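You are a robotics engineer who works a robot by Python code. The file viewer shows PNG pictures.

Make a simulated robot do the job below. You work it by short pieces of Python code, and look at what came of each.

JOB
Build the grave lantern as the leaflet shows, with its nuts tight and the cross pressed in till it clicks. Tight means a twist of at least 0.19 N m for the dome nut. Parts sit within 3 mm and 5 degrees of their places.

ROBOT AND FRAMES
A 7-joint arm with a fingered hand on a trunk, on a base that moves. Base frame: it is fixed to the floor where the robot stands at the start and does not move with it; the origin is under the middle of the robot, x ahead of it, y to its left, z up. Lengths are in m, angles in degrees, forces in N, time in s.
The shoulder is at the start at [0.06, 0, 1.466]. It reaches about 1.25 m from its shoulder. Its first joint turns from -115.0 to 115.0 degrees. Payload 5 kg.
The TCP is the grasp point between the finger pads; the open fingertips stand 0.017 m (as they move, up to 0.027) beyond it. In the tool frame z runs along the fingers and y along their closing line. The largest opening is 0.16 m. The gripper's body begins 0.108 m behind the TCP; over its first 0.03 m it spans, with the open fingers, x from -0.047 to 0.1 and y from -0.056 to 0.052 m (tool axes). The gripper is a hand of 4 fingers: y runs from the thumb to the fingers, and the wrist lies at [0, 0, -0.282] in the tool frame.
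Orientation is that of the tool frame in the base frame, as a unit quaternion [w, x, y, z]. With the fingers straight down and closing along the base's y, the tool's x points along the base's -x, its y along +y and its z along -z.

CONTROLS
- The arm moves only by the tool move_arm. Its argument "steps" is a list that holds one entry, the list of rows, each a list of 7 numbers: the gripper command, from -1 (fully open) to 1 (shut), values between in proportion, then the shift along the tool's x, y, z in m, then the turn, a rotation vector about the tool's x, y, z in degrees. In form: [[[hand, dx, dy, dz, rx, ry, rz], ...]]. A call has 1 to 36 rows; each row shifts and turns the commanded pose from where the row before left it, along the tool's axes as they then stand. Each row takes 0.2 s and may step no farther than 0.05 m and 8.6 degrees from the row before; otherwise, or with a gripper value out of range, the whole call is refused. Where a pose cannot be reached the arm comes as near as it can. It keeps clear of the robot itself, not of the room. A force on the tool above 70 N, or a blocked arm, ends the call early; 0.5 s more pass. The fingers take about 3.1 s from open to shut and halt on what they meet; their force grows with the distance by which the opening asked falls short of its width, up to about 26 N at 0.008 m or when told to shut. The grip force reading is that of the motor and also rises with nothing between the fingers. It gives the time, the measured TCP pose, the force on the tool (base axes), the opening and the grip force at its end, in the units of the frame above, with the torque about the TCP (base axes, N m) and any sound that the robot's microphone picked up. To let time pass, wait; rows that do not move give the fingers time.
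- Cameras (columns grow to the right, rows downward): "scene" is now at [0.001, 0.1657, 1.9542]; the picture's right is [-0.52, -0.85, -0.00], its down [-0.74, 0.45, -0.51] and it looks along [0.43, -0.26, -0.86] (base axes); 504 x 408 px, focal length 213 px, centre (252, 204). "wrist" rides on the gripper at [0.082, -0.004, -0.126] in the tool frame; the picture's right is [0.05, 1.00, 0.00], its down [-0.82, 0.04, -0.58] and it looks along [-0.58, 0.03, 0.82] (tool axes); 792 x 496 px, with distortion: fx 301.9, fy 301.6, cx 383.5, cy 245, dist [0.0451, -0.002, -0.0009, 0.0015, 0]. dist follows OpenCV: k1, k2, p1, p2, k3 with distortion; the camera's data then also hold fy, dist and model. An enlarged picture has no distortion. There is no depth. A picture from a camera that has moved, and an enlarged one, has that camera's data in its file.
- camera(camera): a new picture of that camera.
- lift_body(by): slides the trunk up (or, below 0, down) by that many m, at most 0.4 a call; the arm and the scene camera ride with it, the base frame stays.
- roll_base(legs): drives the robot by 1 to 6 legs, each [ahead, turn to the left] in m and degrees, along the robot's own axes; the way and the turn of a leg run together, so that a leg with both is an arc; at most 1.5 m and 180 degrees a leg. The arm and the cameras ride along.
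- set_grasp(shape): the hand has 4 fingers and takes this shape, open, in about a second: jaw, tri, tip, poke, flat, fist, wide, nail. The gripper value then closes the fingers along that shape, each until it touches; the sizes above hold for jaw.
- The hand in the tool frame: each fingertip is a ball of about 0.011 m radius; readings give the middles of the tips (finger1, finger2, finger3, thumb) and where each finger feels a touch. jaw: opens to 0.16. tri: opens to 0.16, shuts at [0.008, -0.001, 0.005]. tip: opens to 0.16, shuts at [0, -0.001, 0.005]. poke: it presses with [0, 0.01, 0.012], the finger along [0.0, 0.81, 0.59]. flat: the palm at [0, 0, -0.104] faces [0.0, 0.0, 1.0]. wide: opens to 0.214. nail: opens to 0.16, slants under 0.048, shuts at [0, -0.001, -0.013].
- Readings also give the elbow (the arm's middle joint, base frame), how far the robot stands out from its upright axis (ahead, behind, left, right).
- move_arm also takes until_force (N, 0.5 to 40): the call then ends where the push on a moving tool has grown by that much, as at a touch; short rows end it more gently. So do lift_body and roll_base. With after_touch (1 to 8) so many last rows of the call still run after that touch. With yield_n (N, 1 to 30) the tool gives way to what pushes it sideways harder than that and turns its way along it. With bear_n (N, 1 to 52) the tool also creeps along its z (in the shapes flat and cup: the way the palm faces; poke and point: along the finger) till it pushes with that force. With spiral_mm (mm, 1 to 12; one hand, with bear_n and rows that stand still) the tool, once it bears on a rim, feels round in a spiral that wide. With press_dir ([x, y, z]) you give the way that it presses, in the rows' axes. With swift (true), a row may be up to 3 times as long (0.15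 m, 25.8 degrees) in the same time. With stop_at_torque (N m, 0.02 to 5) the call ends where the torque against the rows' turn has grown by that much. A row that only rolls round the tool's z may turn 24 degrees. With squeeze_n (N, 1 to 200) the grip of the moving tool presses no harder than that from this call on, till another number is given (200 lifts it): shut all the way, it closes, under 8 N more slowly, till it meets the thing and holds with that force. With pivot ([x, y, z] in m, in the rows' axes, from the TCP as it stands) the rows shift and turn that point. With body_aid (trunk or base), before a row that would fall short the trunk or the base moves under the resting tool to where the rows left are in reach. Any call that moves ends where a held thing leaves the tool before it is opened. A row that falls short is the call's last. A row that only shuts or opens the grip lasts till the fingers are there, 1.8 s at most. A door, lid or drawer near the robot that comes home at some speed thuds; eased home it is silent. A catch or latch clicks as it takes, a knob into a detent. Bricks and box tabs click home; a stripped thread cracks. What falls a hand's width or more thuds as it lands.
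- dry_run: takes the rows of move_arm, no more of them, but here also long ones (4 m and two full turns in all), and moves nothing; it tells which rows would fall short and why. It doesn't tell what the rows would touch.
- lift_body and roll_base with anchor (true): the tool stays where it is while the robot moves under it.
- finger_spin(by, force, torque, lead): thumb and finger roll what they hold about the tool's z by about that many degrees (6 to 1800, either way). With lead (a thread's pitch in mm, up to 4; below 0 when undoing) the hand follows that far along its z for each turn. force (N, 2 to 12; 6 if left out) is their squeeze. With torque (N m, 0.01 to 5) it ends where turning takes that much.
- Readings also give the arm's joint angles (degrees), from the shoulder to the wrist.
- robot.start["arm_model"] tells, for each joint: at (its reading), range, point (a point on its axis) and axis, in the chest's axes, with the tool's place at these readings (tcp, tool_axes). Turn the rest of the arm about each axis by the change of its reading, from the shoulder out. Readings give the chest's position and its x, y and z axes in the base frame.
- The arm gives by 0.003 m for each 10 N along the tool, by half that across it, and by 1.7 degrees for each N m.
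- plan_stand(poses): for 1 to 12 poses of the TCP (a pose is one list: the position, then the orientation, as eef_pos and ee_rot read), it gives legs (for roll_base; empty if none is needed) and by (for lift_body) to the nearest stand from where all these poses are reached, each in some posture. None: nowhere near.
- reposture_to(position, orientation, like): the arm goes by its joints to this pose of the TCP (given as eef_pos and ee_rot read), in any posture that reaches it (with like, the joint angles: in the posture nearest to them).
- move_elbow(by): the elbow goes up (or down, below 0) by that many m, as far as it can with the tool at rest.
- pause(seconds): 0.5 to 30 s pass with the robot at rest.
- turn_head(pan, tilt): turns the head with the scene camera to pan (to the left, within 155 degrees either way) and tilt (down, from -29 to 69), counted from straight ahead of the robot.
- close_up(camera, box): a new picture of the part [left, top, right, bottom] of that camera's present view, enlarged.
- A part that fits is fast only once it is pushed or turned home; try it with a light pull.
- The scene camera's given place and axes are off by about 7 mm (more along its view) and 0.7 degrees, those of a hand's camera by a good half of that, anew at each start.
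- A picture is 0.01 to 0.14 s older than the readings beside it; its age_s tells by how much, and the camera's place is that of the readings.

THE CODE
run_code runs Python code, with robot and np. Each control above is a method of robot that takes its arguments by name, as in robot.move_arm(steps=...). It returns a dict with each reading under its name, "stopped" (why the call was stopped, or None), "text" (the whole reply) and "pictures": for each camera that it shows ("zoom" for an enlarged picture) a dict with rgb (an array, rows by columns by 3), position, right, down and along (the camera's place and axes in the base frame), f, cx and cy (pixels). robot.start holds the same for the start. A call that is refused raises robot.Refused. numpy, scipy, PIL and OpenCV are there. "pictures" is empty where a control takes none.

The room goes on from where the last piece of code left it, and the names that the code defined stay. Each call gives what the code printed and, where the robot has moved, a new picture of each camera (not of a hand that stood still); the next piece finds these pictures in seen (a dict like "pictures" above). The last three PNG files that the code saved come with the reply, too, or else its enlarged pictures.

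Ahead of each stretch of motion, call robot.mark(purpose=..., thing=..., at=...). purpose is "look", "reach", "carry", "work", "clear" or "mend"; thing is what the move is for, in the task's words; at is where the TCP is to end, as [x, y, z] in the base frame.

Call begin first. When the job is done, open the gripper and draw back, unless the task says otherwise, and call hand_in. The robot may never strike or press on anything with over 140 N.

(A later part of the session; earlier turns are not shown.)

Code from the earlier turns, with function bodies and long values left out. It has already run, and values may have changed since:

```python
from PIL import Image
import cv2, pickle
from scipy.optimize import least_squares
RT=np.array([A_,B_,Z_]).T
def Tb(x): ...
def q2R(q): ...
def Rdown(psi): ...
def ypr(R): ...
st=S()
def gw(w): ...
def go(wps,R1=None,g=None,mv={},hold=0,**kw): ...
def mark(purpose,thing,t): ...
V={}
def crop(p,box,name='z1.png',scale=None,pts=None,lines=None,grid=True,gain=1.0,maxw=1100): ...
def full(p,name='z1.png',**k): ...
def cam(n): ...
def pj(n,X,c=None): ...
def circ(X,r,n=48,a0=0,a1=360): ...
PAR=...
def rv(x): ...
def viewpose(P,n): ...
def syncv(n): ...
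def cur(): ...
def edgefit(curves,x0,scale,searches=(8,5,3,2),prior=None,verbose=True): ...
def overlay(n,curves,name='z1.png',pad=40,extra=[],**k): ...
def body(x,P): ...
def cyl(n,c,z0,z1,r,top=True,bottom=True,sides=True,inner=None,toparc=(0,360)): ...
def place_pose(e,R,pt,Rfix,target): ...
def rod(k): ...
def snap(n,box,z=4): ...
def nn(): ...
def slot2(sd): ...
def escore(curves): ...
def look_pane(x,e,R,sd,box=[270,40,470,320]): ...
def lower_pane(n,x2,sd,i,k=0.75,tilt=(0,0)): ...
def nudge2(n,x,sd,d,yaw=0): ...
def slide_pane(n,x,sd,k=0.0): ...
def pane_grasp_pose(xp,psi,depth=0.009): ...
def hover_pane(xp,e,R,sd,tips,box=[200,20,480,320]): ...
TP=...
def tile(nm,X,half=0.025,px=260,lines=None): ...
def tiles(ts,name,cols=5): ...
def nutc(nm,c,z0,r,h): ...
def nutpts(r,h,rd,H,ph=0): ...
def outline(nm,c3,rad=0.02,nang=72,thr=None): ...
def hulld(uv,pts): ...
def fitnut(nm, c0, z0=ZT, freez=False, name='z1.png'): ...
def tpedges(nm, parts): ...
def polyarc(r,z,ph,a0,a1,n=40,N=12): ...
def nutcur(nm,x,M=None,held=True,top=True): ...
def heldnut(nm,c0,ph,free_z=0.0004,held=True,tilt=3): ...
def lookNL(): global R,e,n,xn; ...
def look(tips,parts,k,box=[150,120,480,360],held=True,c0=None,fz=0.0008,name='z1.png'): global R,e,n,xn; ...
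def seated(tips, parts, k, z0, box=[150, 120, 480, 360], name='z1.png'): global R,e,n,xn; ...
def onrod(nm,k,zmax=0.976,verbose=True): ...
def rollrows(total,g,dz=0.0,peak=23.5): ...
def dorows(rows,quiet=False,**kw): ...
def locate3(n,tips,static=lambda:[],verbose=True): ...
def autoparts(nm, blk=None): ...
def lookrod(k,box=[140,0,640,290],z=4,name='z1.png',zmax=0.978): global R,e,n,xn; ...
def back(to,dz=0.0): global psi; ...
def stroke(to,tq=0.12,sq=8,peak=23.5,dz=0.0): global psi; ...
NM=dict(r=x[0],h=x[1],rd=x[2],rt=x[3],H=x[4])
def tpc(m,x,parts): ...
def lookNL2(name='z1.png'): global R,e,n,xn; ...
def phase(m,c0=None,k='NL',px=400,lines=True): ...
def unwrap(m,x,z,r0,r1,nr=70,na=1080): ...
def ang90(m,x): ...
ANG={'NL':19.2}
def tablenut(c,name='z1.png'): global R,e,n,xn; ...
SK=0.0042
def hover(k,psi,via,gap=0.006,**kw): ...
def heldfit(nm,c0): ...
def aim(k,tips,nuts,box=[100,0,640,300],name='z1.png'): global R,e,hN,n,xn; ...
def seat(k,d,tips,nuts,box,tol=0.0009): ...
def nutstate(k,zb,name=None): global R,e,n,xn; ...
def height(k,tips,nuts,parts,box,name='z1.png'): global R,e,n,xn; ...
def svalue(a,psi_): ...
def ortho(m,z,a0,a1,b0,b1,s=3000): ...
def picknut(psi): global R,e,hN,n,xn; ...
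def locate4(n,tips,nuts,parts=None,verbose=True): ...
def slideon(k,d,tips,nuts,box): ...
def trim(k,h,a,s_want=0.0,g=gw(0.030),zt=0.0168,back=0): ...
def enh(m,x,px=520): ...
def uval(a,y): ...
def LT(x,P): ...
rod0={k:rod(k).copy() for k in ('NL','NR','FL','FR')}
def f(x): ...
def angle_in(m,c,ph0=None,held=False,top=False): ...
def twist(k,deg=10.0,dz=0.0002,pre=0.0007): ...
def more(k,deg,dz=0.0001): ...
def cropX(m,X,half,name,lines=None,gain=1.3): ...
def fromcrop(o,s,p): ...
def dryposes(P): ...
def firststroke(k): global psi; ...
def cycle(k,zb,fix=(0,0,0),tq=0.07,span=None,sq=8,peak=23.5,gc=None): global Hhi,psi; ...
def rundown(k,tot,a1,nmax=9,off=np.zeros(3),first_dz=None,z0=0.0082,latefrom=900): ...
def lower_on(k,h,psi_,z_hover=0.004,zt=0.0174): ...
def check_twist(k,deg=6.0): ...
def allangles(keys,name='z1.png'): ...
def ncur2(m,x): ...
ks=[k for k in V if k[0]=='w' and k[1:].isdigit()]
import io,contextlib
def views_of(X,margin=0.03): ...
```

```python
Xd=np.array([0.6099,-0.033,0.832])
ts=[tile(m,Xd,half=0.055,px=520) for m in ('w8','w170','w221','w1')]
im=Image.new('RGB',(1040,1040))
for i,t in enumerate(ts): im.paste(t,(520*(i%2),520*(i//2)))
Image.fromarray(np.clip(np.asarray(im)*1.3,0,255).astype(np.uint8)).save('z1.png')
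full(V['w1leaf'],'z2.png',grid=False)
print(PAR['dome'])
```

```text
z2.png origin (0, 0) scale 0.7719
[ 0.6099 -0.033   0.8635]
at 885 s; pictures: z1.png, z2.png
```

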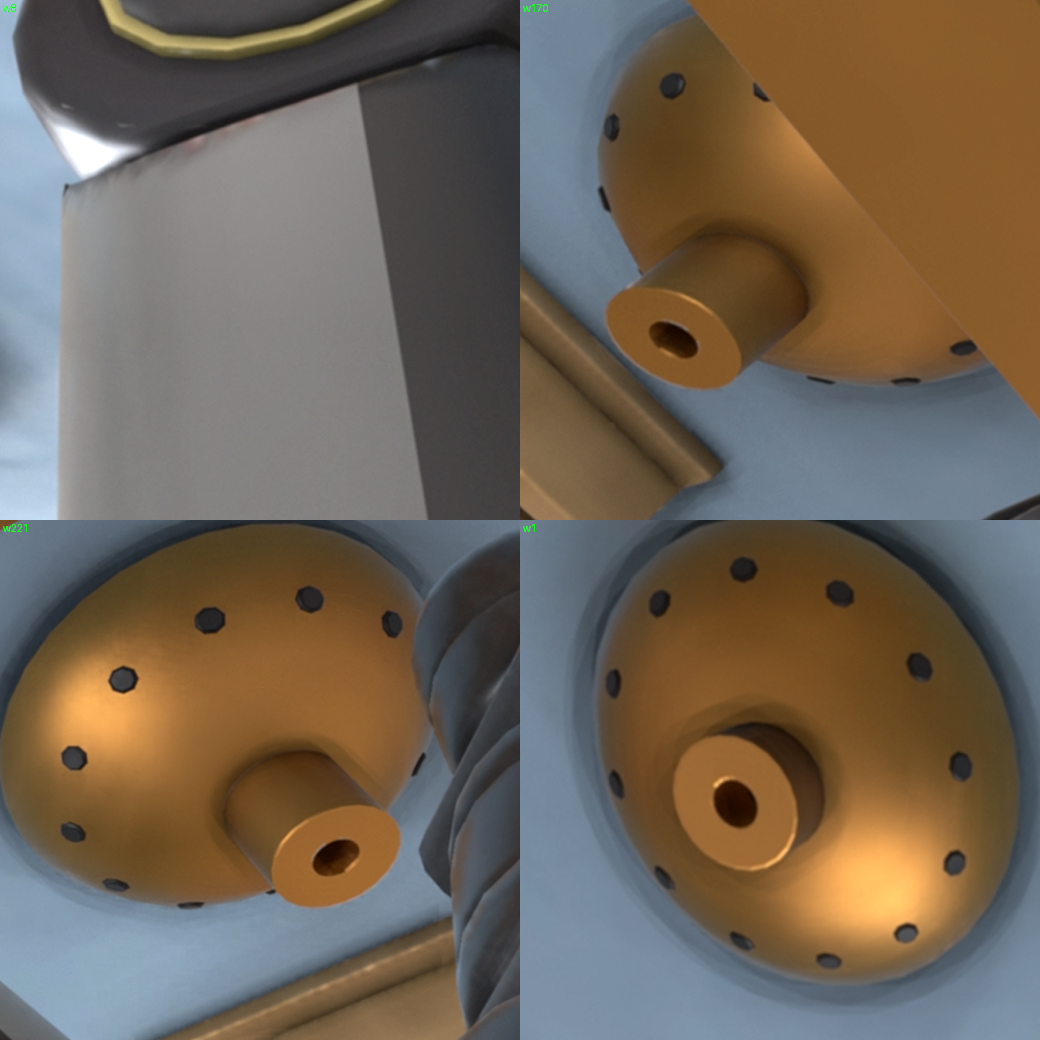

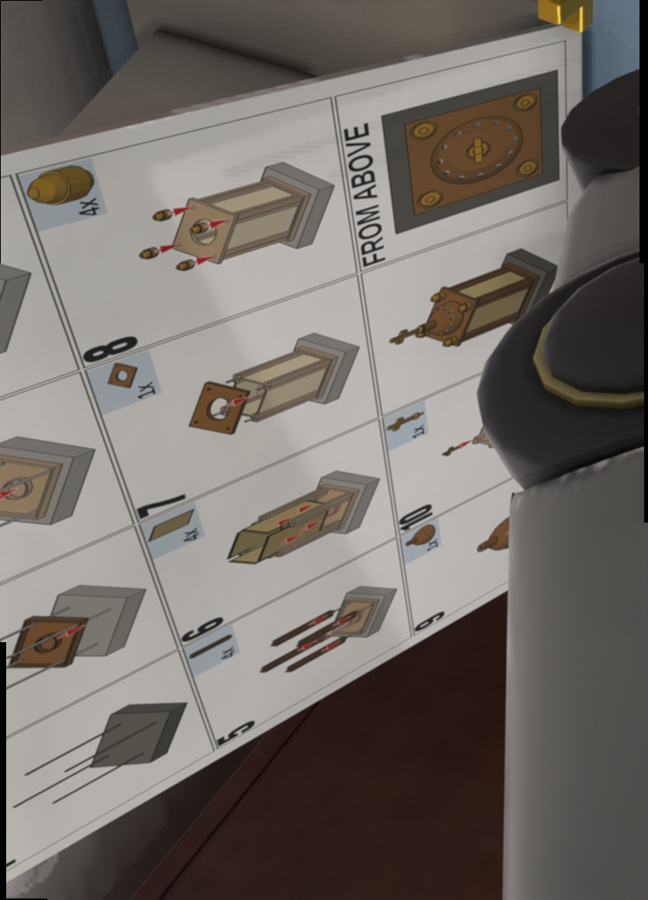

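```python
from scipy import ndimage
def domecur(m,x,rim=True):
    # x: a,b,ztop,rn,zneck,rrim,zrim
    o,_=cam(m); az=np.degrees(np.arctan2(o[1]-x[1],o[0]-x[0]))
    C=cyl(m,x[:2],x[4],x[2],x[3],inner=0.0042,bottom=False)
    C.append((m,circ([x[0],x[1],x[4]],x[3],20,az-50,az+50)))
    if rim: C.append((m,circ([x[0],x[1],x[6]],x[5],40,az-65,az+65)))
    return C
vs=['w1','w221','w5','w178']
x0=np.array([0.6099,-0.033,0.8635,0.012,0.843,0.045,0.808])
f=lambda x: sum([domecur(m,x) for m in vs],[])
xd=edgefit(f,x0,[.001]*7,searches=(14,10,6,4,3,2)); 
ts=[tile(m,Xd,half=0.06,px=520,lines=[pj(m,P) for _,P in domecur(m,xd)]) for m in vs]
im=Image.new('RGB',(1040,1040))
for i,t in enumerate(ts): im.paste(t,(520*(i%2),520*(i//2)))
Image.fromarray(np.clip(np.asarray(im)*1.3,0,255).astype(np.uint8)).save('z1.png')
tile('w176',[0.79,0.30,0.85],half=0.075,px=900).save('z2.png')
```

```text
fit [ 0.6099 -0.0329  0.8634  0.0119  0.8413  0.0457  0.8063] med res 0.28 sd [0.     0.     0.     0.     0.0001 0.0001 0.0002]
at 885 s; pictures: z1.png, z2.png
```

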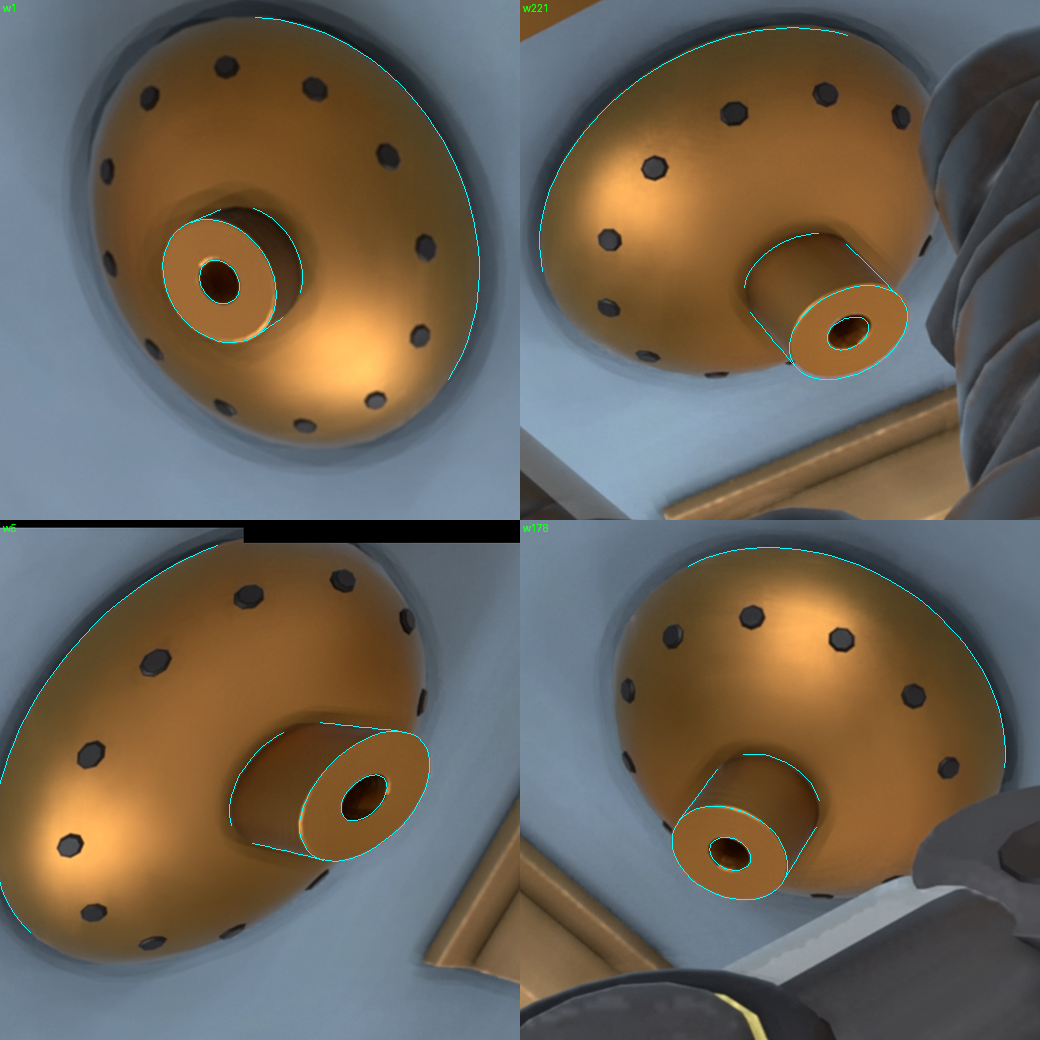

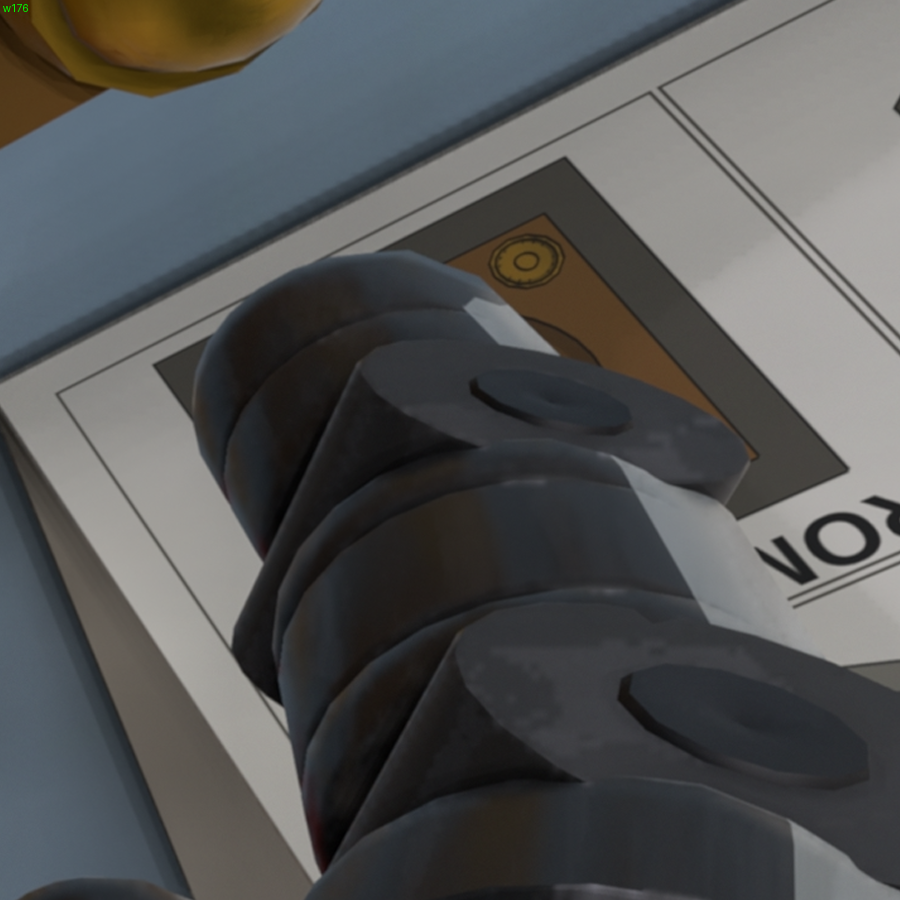

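```python
def vents(m,c,zv=0.826,rv_=0.038,ph=None,verbose=True):
    im=np.asarray(V[m]['rgb'],np.float32); out=[]
    uv0=pj(m,np.r_[c[:2],zv])[0]; o,Rc=cam(m); s=V[m]['f']/((np.r_[c[:2],zv]-o)@Rc)[2]
    l,t=max(0,int(uv0[0]-s*.065)),max(0,int(uv0[1]-s*.065)); sub=im[t:int(uv0[1]+s*.065),l:int(uv0[0]+s*.065)]
    br=sub[...,0]-sub[...,2]; dark=(br<12)&(sub.sum(2)<260)
    lab,nl=ndimage.label(dark)
    for i in range(1,nl+1):
        yy,xx=np.where(lab==i); A=len(yy)/s/s
        if 6e-6<A<3.5e-5 and max(np.ptp(xx),np.ptp(yy))<s*0.009:
            out.append((xx.mean()+l+.5,yy.mean()+t+.5))
    return out
obs={m:vents(m,xd) for m in vs}
def fres(p):
    r_=[]
    for m in vs:
        P=pj(m,circ([xd[0],xd[1],p[1]],p[0],13,p[2],p[2]+360))
        for u in obs[m]:
            d_=P-np.array(u); r_+=list(d_[np.argmin((d_**2).sum(1))])
    return np.array(r_)
best=min((least_squares(fres,[0.038,0.826,ph],x_scale=[.001,.001,1],loss='cauchy',f_scale=3) for ph in range(0,30,5)),key=lambda s:s.cost)
VENT=best.x; print(VENT,np.median(np.abs(best.fun)),{m:len(obs[m]) for m in vs})
s=0.7719; src=np.float32([(383,115),(557,70),(558,180),(398,233)])/s   # plinth corners: top-right, bottom-right, bottom-left, top-left of the panel
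dst=np.float32([(800,100),(800,800),(100,800),(100,100)])
Hm=cv2.getPerspectiveTransform(src,dst)
Image.fromarray(np.clip(cv2.warpPerspective(np.asarray(V['w1leaf']['rgb']).astype(np.uint8),Hm,(900,900),flags=cv2.INTER_CUBIC)*1.5,0,255).astype(np.uint8)).save('z1.png')
crop(V['s2'],[0,0,V['s2']['rgb'].shape[1],V['s2']['rgb'].shape[0]],'z2.png')
```

```text
[ 0.0374  0.8254 -4.7906] 0.39089395953669737 {'w1': 9, 'w221': 6, 'w5': 7, 'w178': 6}
z2.png origin (0, 0) scale 1.0185
at 885 s; pictures: z1.png, z2.png
```

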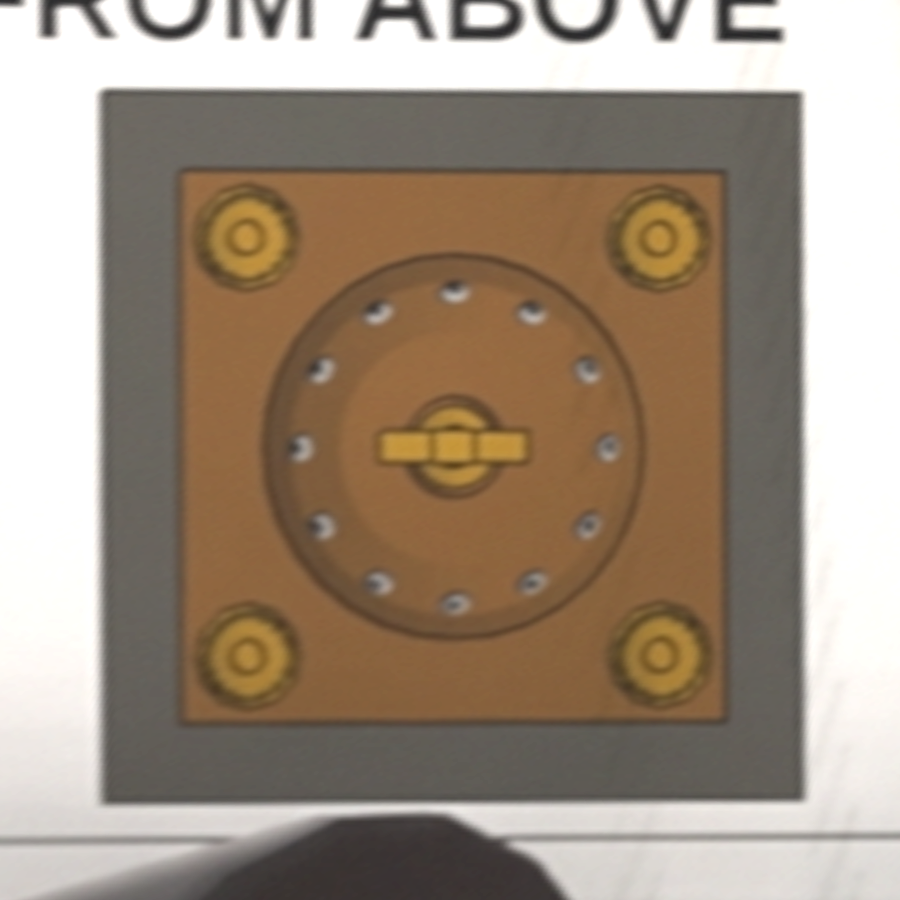

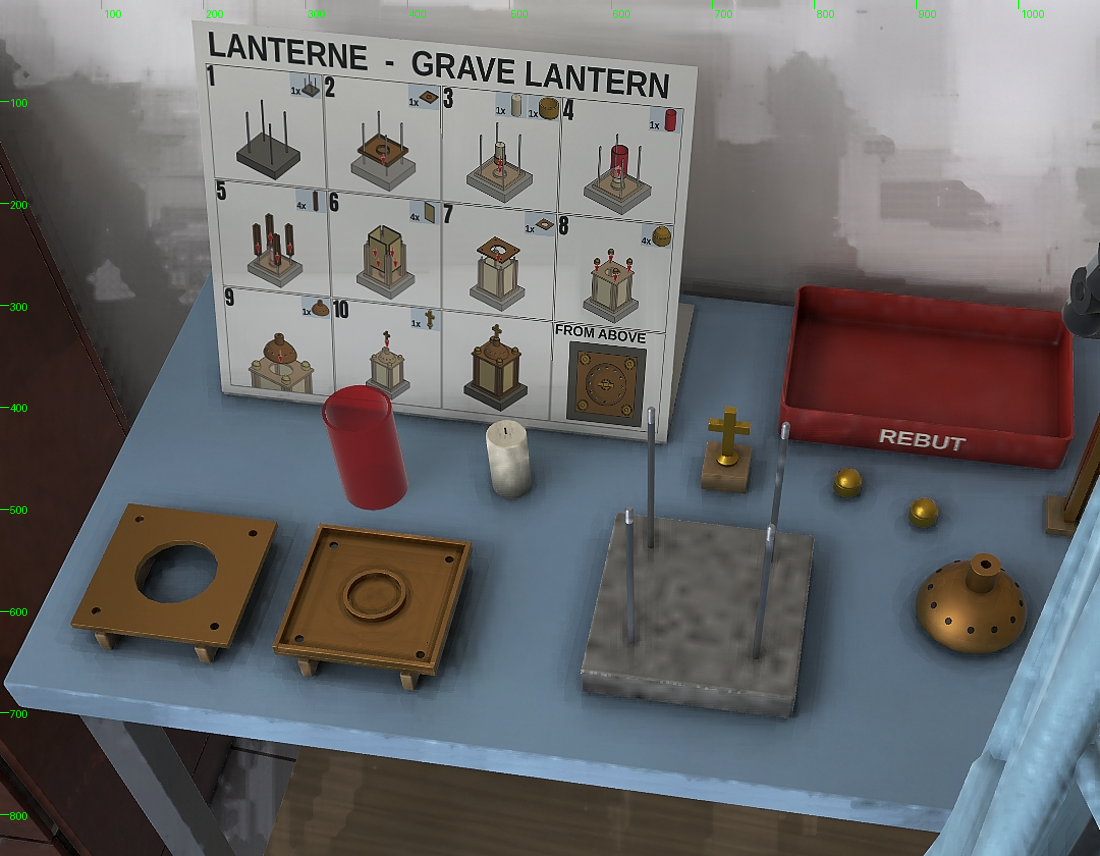

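```python
mark('clear','dome nut',cur()+[0,0,0.03])
r=dorows([[gw(0.036),0,0,0,0,0,0]])
a,h=nutstate('FL',SK); ANG['FL']=a; ANG['FR']=59.3; print(ANG)
D0=xd[:3].copy(); psi=88
mark('reach','dome',D0)
p0=cur()
r=go([np.r_[p0[:2],TP[2]+0.07],[D0[0],D0[1],TP[2]+0.07],D0+[0,0,0.035]],Rdown(psi),gw(0.042),blend=[0.018,0.08],rspan=(0.12,0.7),gspan=(0.12,0.5),v=0.035)
n=nn(); e,R=snap(n,[270,60,500,290],5)
f=lambda x: domecur(n,np.r_[x[:3],xd[3],x[2]-0.0221,xd[5],x[2]-0.0571])
xD=edgefit(f,D0,[.001]*3,searches=(12,8,4,3,2),prior=[.003,.003,.001]); print(e,np.round(R.T@(xD-e)*1000,1))
overlay(n,f(xD),'z1.png')
```

```text
t 886.7 [0.5984 0.2409 0.9885] yaw 62.66 [0.07 0.09] d [-0.4  0.   1.6] F [-0.9 -0.2  3.1] M [0.02 0.15 0.04] w 0.0355 gf 0.0 
   angle 50.3 (amp 0.070 err 0.4) in hand [ 0.4 -0.4 16.4] prism over plate 3.9
{'NL': np.float64(22.1), 'FL': np.float64(50.3), 'FR': 59.3, 'NR': np.float64(2.5)}
t 890.2 [ 0.6087 -0.0344  0.9004] yaw 87.79 [-0.1  -0.21] d [-1.2 -1.4  2. ] F [ 0.8 -0.8  0.4] M [0.01 0.01 0.01] w 0.0407 gf 0.1 
fit [ 0.6093 -0.0328  0.8636] med res 0.47 sd [0.     0.     0.0001]
[ 0.6091 -0.0344  0.9001] [ 1.7  0.2 36.4]
z1.png origin (255, 168) scale 1.3595
at 890 s; pictures: scene, wrist, z1.png
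```

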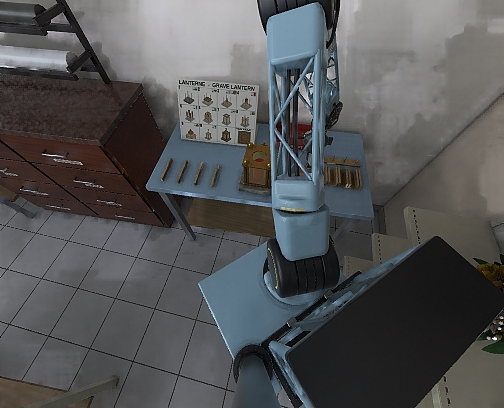

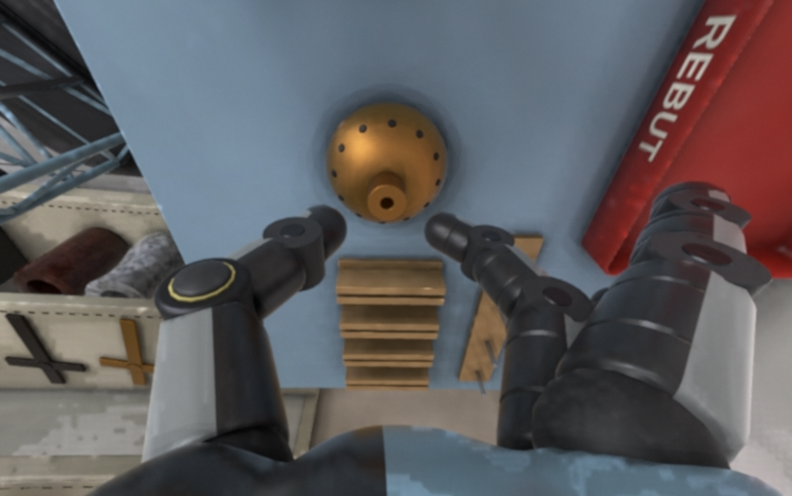

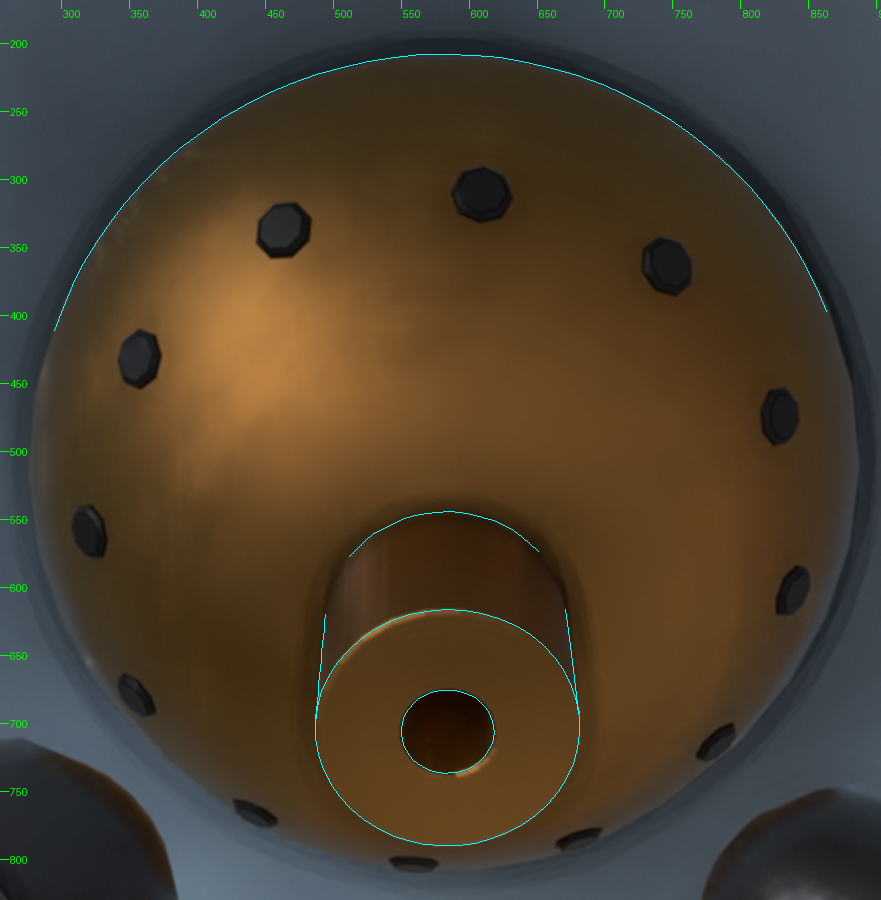

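```python
nDome0=n
def domefit(m,x0,prior=(.003,.003,.001,2,2),searches=(10,6,4,3,2),held=True):
    # x: a,b,ztop,tilt_a,tilt_b
    def cur_(x):
        o,_=cam(m); az=np.degrees(np.arctan2(o[1]-x[1],o[0]-x[0])); w=45 if held else 180
        P=[circ([0,0,0],0.0042,36),circ([0,0,0],xd[3],20,az-w,az+w),circ([0,0,0],xd[3],20,az+180-w,az+180+w),circ([0,0,-0.0221],xd[3],20,az-40,az+40),circ([0,0,-0.0571],xd[5],50,az-65,az+65)]
        return [(m,body(x,p)) for p in P]
    x=edgefit(cur_,x0,[.001]*3+[1,1],searches=searches,prior=list(prior),verbose=False); return x,cur_(x)
H=np.array([0.0,-0.0008,-0.0003]); d=R@(R.T@(xD-e)-H); p=cur()+d
r=go([p+[0,0,0.012],p+[0,0,0.005]],v=0.012,ease=False,blend=0.003)
r=go([p],v=0.0025,ease=False,mv=dict(until_force=2))
n=nn(); e,R=snap(n,[290,80,480,290],5)
xD5,C=domefit(n,np.r_[xD,0,0],prior=(.003,.003,.001,.1,.1)); hD=R.T@(xD5[:3]-e); print(xD5,np.round(hD*1000,1)); overlay(n,C,'z1.png')
```

```text
t 891.2 [ 0.6098 -0.0321  0.8678] yaw 87.79 [-0.05 -0.36] d [-1.1 -0.8  1.2] F [-0.1  0.2  0. ] M [ 0.   -0.05 -0.01] w 0.0407 gf 0.0 
t 892.2 [ 0.6091 -0.0319  0.8622] yaw 87.94 [ 0.   -0.26] d [-1.8 -0.6  0.6] F [-1.1 -0.3 -0.3] M [ 0.01 -0.03  0.  ] w 0.0407 gf 0.1 
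[ 0.6092 -0.0321  0.8631 -0.0802 -0.1659] [-0.7 -1.  -0.4]
z1.png origin (108, 157) scale 1.1673
at 892 s; pictures: scene, wrist, z1.png
```

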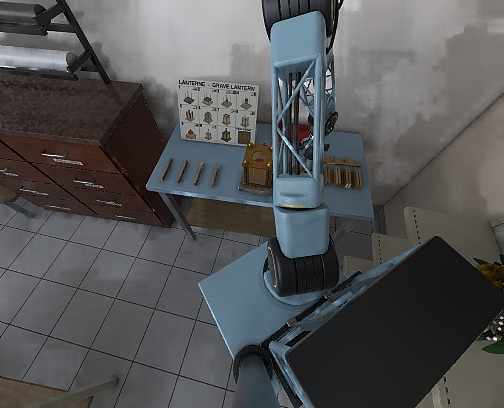

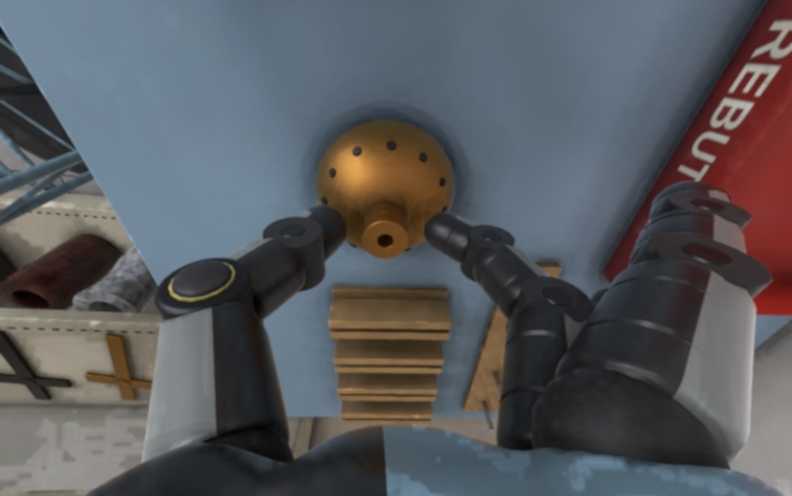

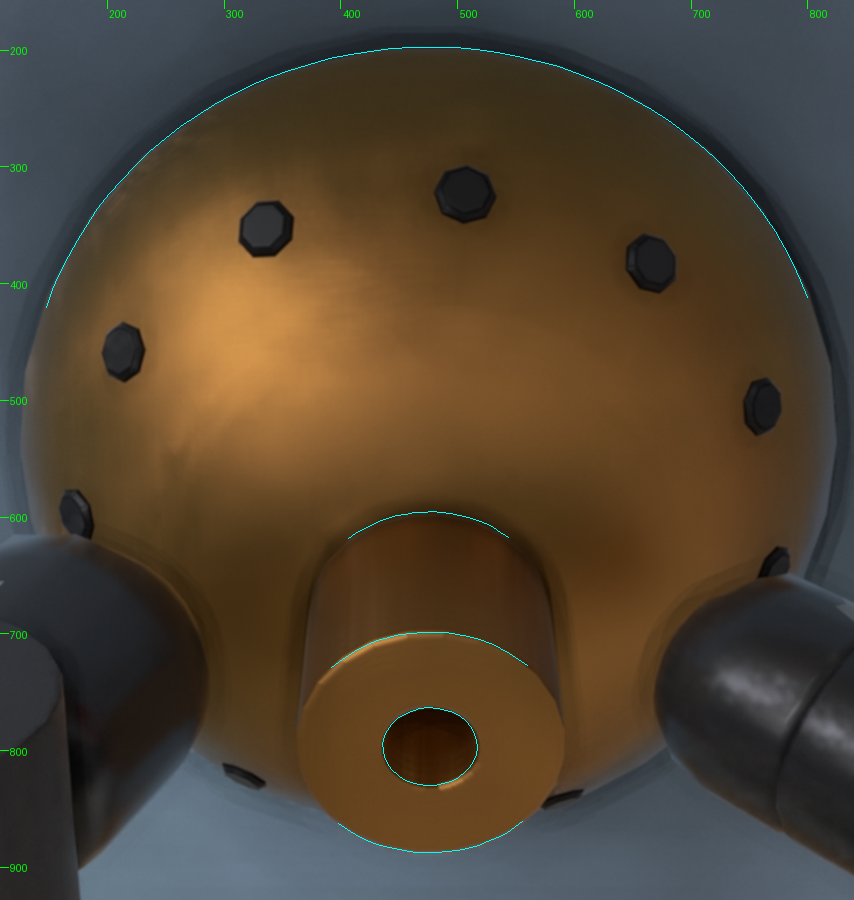

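```python
r=dorows([[1,0,0,0,0,0,0]],squeeze_n=14)
if r['gripper_force']<10: r=dorows([[1,0,0,0,0,0,0]])
print(r['fingertips'],r.get('touch'))
if r['width']>0.018:
    mark('carry','dome',np.r_[TP[:2],TP[2]+0.058])
    r=go([cur()+[0,0,0.016]],v=0.006,ease=False,hold=2); print(r.get('mean force'))
    n=nn(); e,R=snap(n,[290,80,480,290],5)
    xD5,C=domefit(n,np.r_[e+R@hD,0,0],prior=(.003,.003,.002,5,5),searches=(16,10,6,4,3,2)); hD=R.T@(xD5[:3]-e); print(xD5,np.round(hD*1000,1)); overlay(n,C,'z1.png')
```

```text
t 894.0 [ 0.6091 -0.0318  0.8618] yaw 87.94 [ 0.05 -0.15] d [-1.8 -0.5  0.2] F [0.1 1.3 0.7] M [ 0.03 -0.    0.01] w 0.019 gf 13.9 
[[0.0301, 0.1133, -0.0047], [0.0003, 0.0193, 0.006], [-0.0309, 0.1124, -0.0044], [-0.0002, -0.0221, 0.0034]] [None, [-0.0013, 0.0123, 0.0053], None, [-0.0008, -0.0119, 0.0041]]
t 895.3 [ 0.6093 -0.0314  0.8792] yaw 87.79 [ 0.05 -0.15] d [-1.7 -0.1  1.6] F [ 0.5 -0.5 -2.8] M [-0.01  0.01  0.  ] w 0.019 gf 14.1 
[-0.07, 0.04, -1.81]
[ 0.6099 -0.0326  0.8795  0.0358  0.6392] [-1.2 -0.6 -0.7]
z1.png origin (103, 162) scale 1.1673
at 895 s; pictures: scene, wrist, z1.png
```

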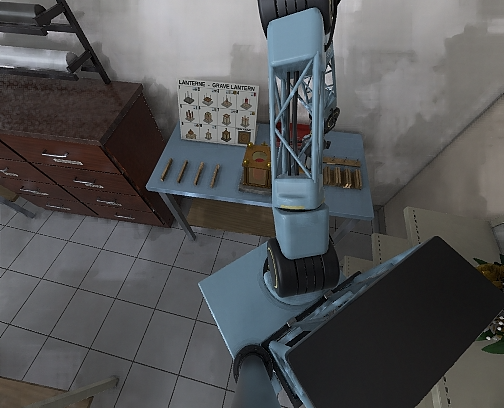

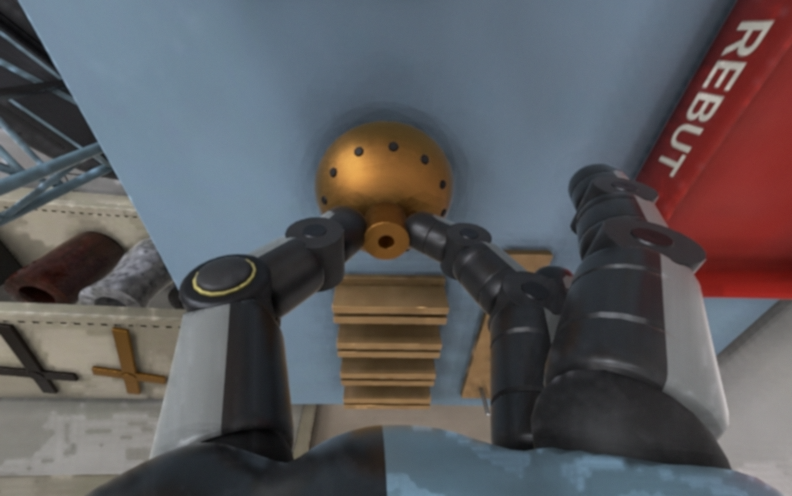

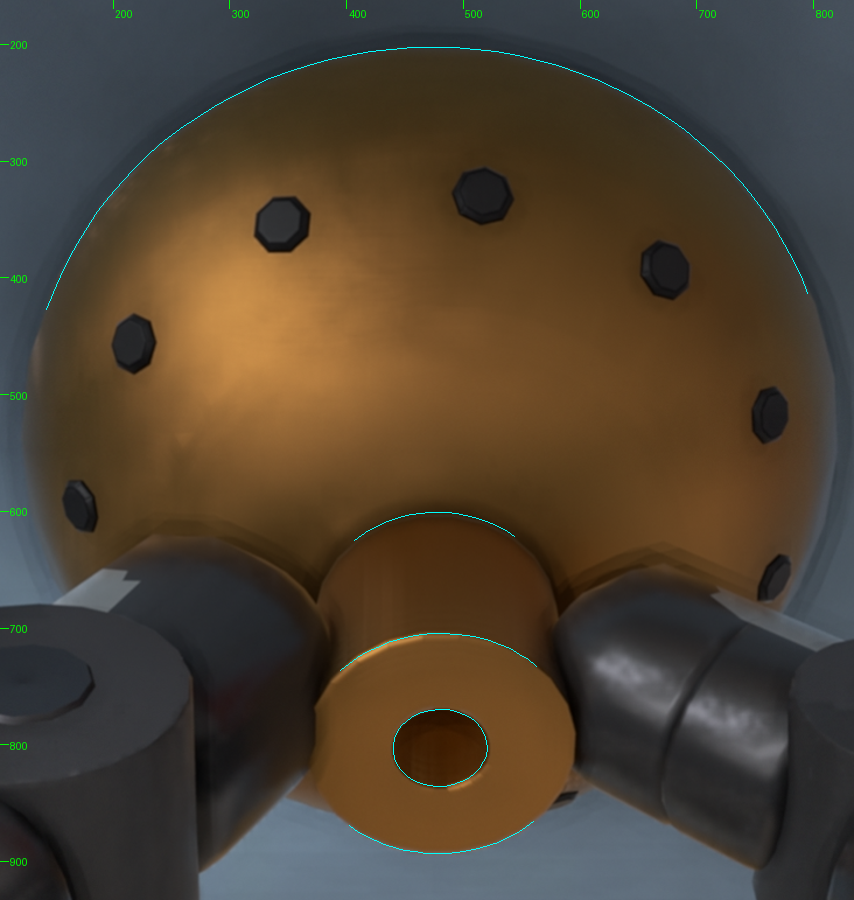

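```python
def ventphase(m,x,ph0=None):
    ob=vents(m,x,zv=x[2]-0.038)
    def fr(p):
        P=pj(m,body(x,circ([0,0,VENT[1]-xd[2]],VENT[0],13,p[0],p[0]+360))); r_=[]
        for u in ob:
            d_=P-np.array(u); r_+=list(d_[np.argmin((d_**2).sum(1))])
        return np.array(r_)
    b=min((least_squares(fr,[ph],loss='cauchy',f_scale=3) for ph in range(-15,15,5)),key=lambda s:s.cost)
    return (b.x[0]+15)%30-15,len(ob),np.median(np.abs(b.fun))
vp=ventphase(n,xD5); print(vp)
syncv(n)
dyaw=-1.8-vp[0]
Rfix=rv([0,0,dyaw])
gap=0.007
top=np.r_[TP[:2]+[0.0002,0],TP[2]+0.0642+gap]
p1,R1=place_pose(e,R,xD5[:3],Rfix,top); print(p1,ypr(R1))
p0=cur()
r=go([np.r_[p0[:2]+[0,0.004],1.085],np.r_[p1[:2],1.085],p1],R1,blend=[0.06,0.022],rspan=(0.1,0.8),v=0.03)
n=nn(); e,R=snap(n,[150,0,640,400],4)
full(V[n],'z1.png')
```

```text
(np.float64(-6.626842648060872), 7, np.float64(0.5692230421652482))
[0.5479 0.1941 1.0384] (np.float64(92.65), array([ 0.03, -0.15]))
t 899.4 [0.5467 0.1934 1.0402] yaw 92.35 [-0.1   0.05] d [-1.2 -0.7  1.8] F [-1.1  0.  -2.1] M [-0.05 -0.   -0.05] w 0.019 gf 14.2 
z1.png origin (0, 0) scale 0.5702
at 899 s; pictures: scene, wrist, z1.png
```

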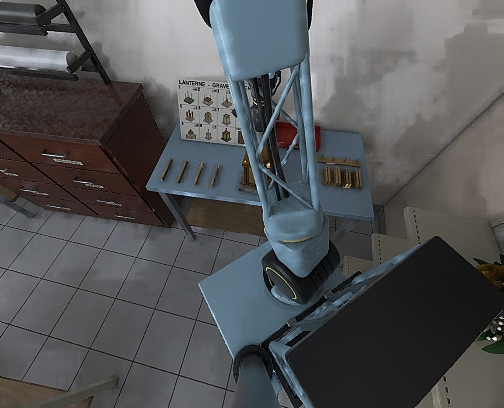

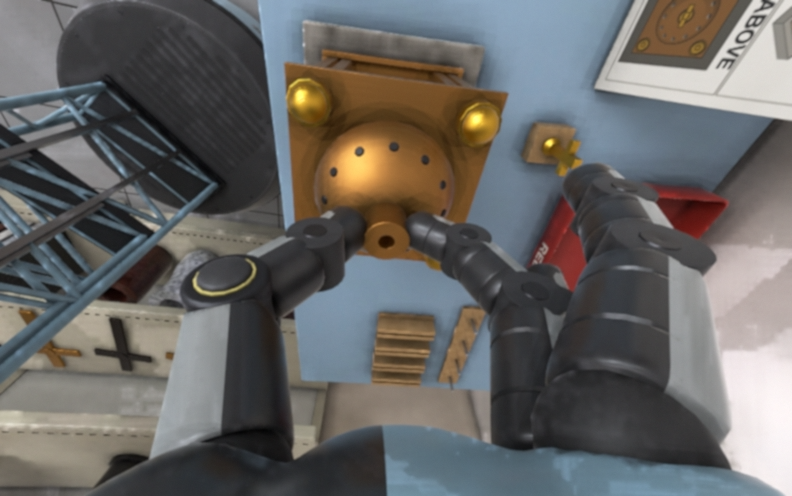

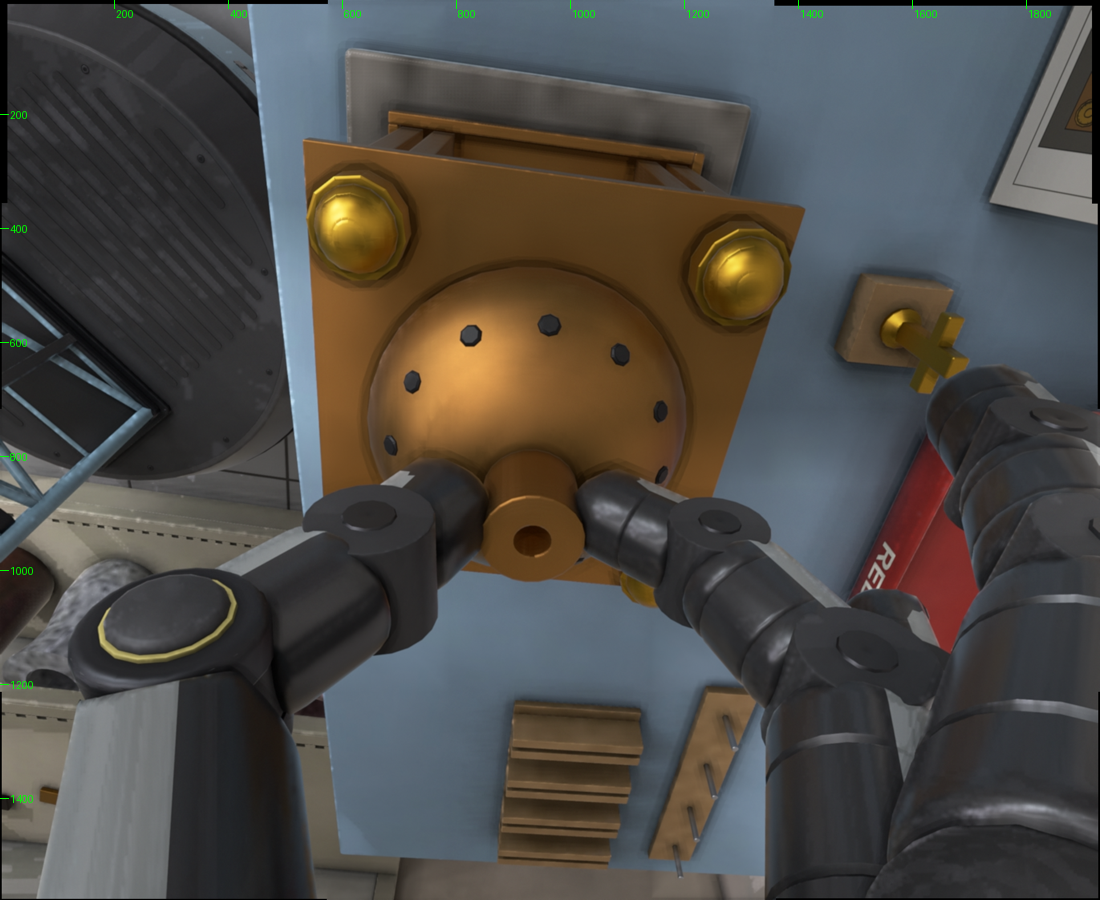

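```python
def locate5(n,parts,nuts=()):
    S=tpedges(n,parts)
    def f(d):
        PAR['v_'+n]=np.array(d); V[n]['est']=viewpose(PAR,n)
        return S+sum([[(n,circ(np.r_[rod(k)[:2],TP[2]+SK+NM['h']],NM['rd'],30))] for k in nuts],[])
    G=np.arange(-2.4,2.41,.4)
    sc=sorted([(escore(f([a,b,z,0,0,y])),a,b,z,y) for a in G for b in G for z in (-.8,.01,.8) for y in (-.2,0.01,.2)],reverse=True)[:5]
    res=[]
    for s_,a,b,z,y in sc:
        x=edgefit(f,np.r_[a,b,z,0,0,y],[1]*6,searches=(4,3,2),prior=np.r_[1.5,1.5,1.2,.05,.05,.2],verbose=False); res.append((escore(f(x)),x))
    x=max(res,key=lambda t:t[0])[1]; C=f(x); print('view',np.round(x,2)); return V[n]['_tcp'],C
PARTS=[(3,0,0.03,0.97),(0,1,0.03,0.08),(0,1,0.25,0.55),(2,3,0.42,0.78),(2,3,0.93,0.98)]
(e,R),C=locate5(n,PARTS)
xD5,C2=domefit(n,np.r_[e+R@hD,0,0],prior=(.003,.003,.002,5,5),searches=(12,8,6,4,3,2)); hD=R.T@(xD5[:3]-e)
bot=body(xD5,[[0,0,-0.0642]])[0]
print('tcp',e,'dome',xD5,np.round(hD*1000,1),'bottom to hole mm',np.round((TP[:3]-bot)*1000,1),'rod centre',np.round((np.r_[np.mean([rod(k) for k in ANG],0)[:2],TP[2]]-bot)*1000,1),ventphase(n,xD5))
overlay(n,C+C2,'z1.png')
```

```text
view [ 0.17  0.56  0.76  0.01 -0.   -0.06]
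tcp [0.5477 0.1947 1.0403] dome [ 0.5473  0.1938  1.0415 -0.0257  0.965 ] [-0.9 -0.4 -1.2] bottom to hole mm [ 0.9 -0.9 -9.4] rod centre [ 1.3 -1.3 -9.4] (np.float64(-2.605820787370524), 7, np.float64(0.9261884553052937))
z1.png origin (492, 208) scale 1.0551
at 899 s; pictures: z1.png
```

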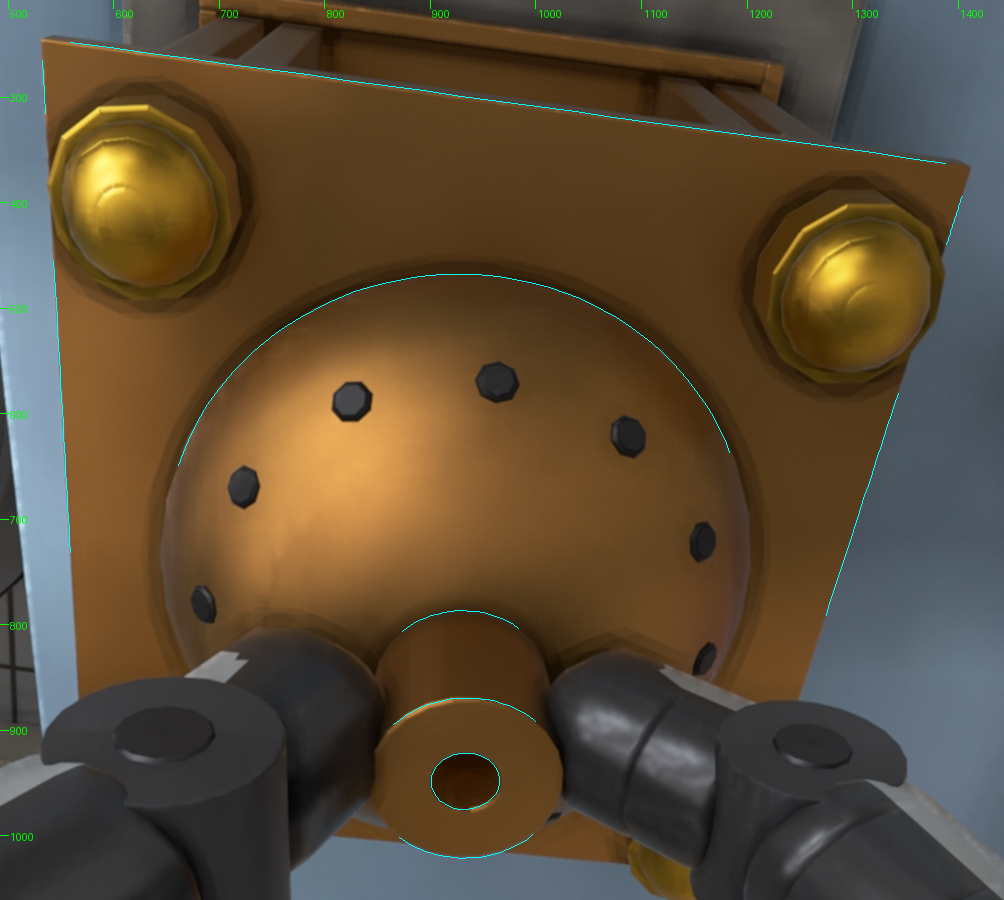

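```python
def domealign(m):
    global n,e,R,xD5,hD,bot
    n=m; (e,R),C=locate5(n,PARTS)
    xD5,C2=domefit(n,np.r_[e+R@hD,0,0],prior=(.003,.003,.002,5,5),searches=(12,8,6,4,3,2)); hD=R.T@(xD5[:3]-e)
    bot=body(xD5,[[0,0,-0.0642]])[0]
    print('tcp',e,'dome',xD5,np.round(hD*1000,1),'bottom to hole mm',np.round((TP[:3]-bot)*1000,1),ventphase(n,xD5))
    overlay(n,C+C2,'z1.png')
syncv(n)
Rfix=rv([0,0,0.8])@rv([-xD5[3],-xD5[4],0])
p1,R1=place_pose(e,R,bot,Rfix,np.r_[TP[:2]+[0.0001,-0.0001],TP[2]+0.0025])
p1=p1-(e-np.array(V[n]['read'][:3]) if False else 0)
# the commanded frame is the reading's frame: take off the view's own correction
dv=PAR['v_'+n][:3]/1000; p1=p1-dv*[1,1,0]
r=go([p1],R1,v=0.003,nmin=3,ease=False)
m=nn(); snap(m,[260,40,540,290],5); domealign(m)
```

```text
t 900.4 [0.5472 0.1924 1.0316] yaw 93.48 [ 0.89 -0.25] d [-0.3 -0.7 -1.8] F [ 0.7  0.4 -1.5] M [-0.02  0.01  0.  ] w 0.019 gf 14.1 
view [ 0.05  0.49  0.73  0.01 -0.   -0.09]
tcp [0.5485 0.1927 1.0327] dome [ 0.5481  0.1919  1.0343 -0.421  -0.0538] [-0.8 -0.4 -1.6] bottom to hole mm [-1.   1.4 -2.2] (np.float64(-1.6116652148916497), 7, np.float64(1.4879879415798882))
z1.png origin (57, 49) scale 0.8357
at 900 s; pictures: scene, wrist, z1.png
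```

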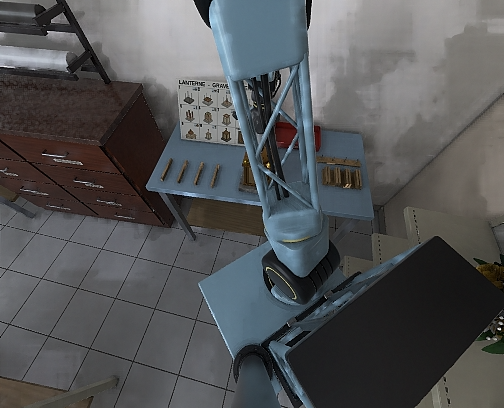

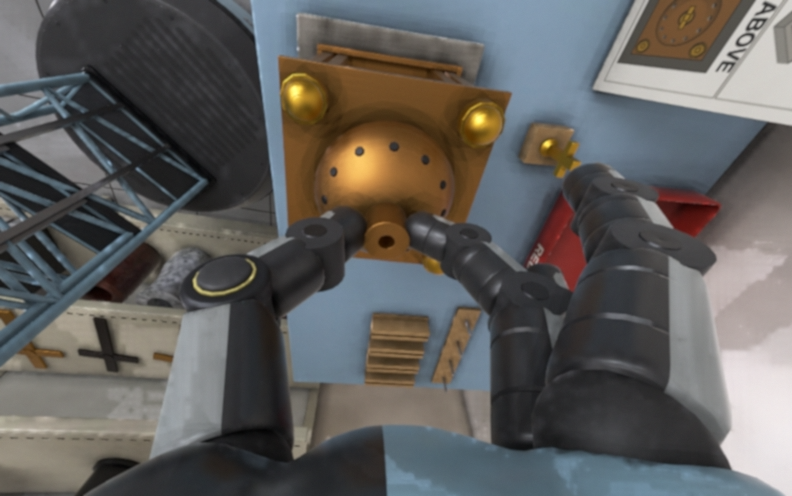

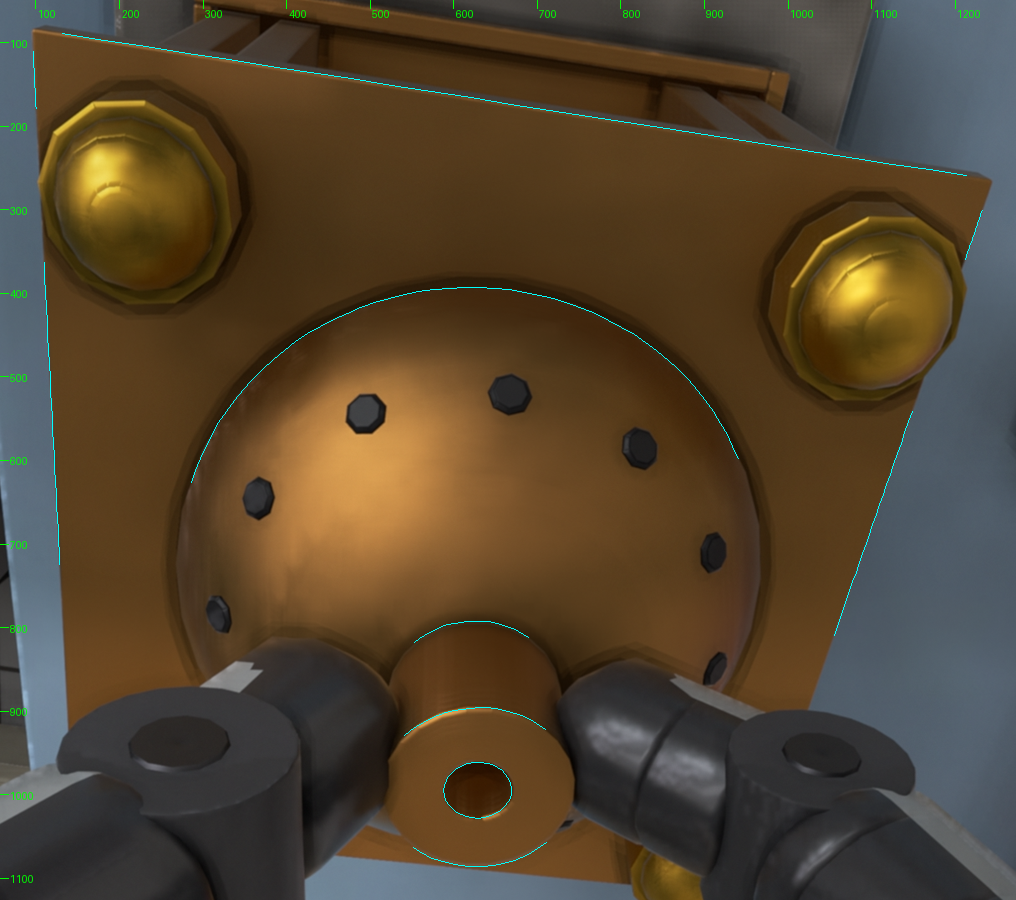

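```python
p=cur()+[-0.0006,0.0008,-0.001]
r=go([p,p+[0,0,-0.013]],v=0.0016,ease=False,blend=0.0004,mv=dict(until_force=3))
m=nn(); snap(m,[260,40,540,290],5); domealign(m); print('top over plate',(xD5[2]-TP[2])*1000, r.get('sound'))
```

```text
t 902.6 [0.5473 0.1935 1.0235] yaw 93.37 [ 1.04 -0.19] d [ 0.4 -0.4  4.1] F [ 0.6  0.5 -1.3] M [-0.02 -0.01  0.04] w 0.0178 gf 14.0 STOP stopped in row 8: the force on the tool changed by as much as was aske
view [ 0.16  0.13  0.69  0.01 -0.   -0.05]
tcp [0.548  0.1937 1.025 ] dome [ 0.5474  0.1925  1.0263 -0.6074 -0.2888] [-1.2 -0.7 -1.3] bottom to hole mm [-0.6  1.   5.8] (np.float64(-3.5519657662722324), 7, np.float64(1.3621572352313365))
z1.png origin (42, 68) scale 0.8491
top over plate 58.3909215255487 None
at 903 s; pictures: scene, wrist, z1.png
```

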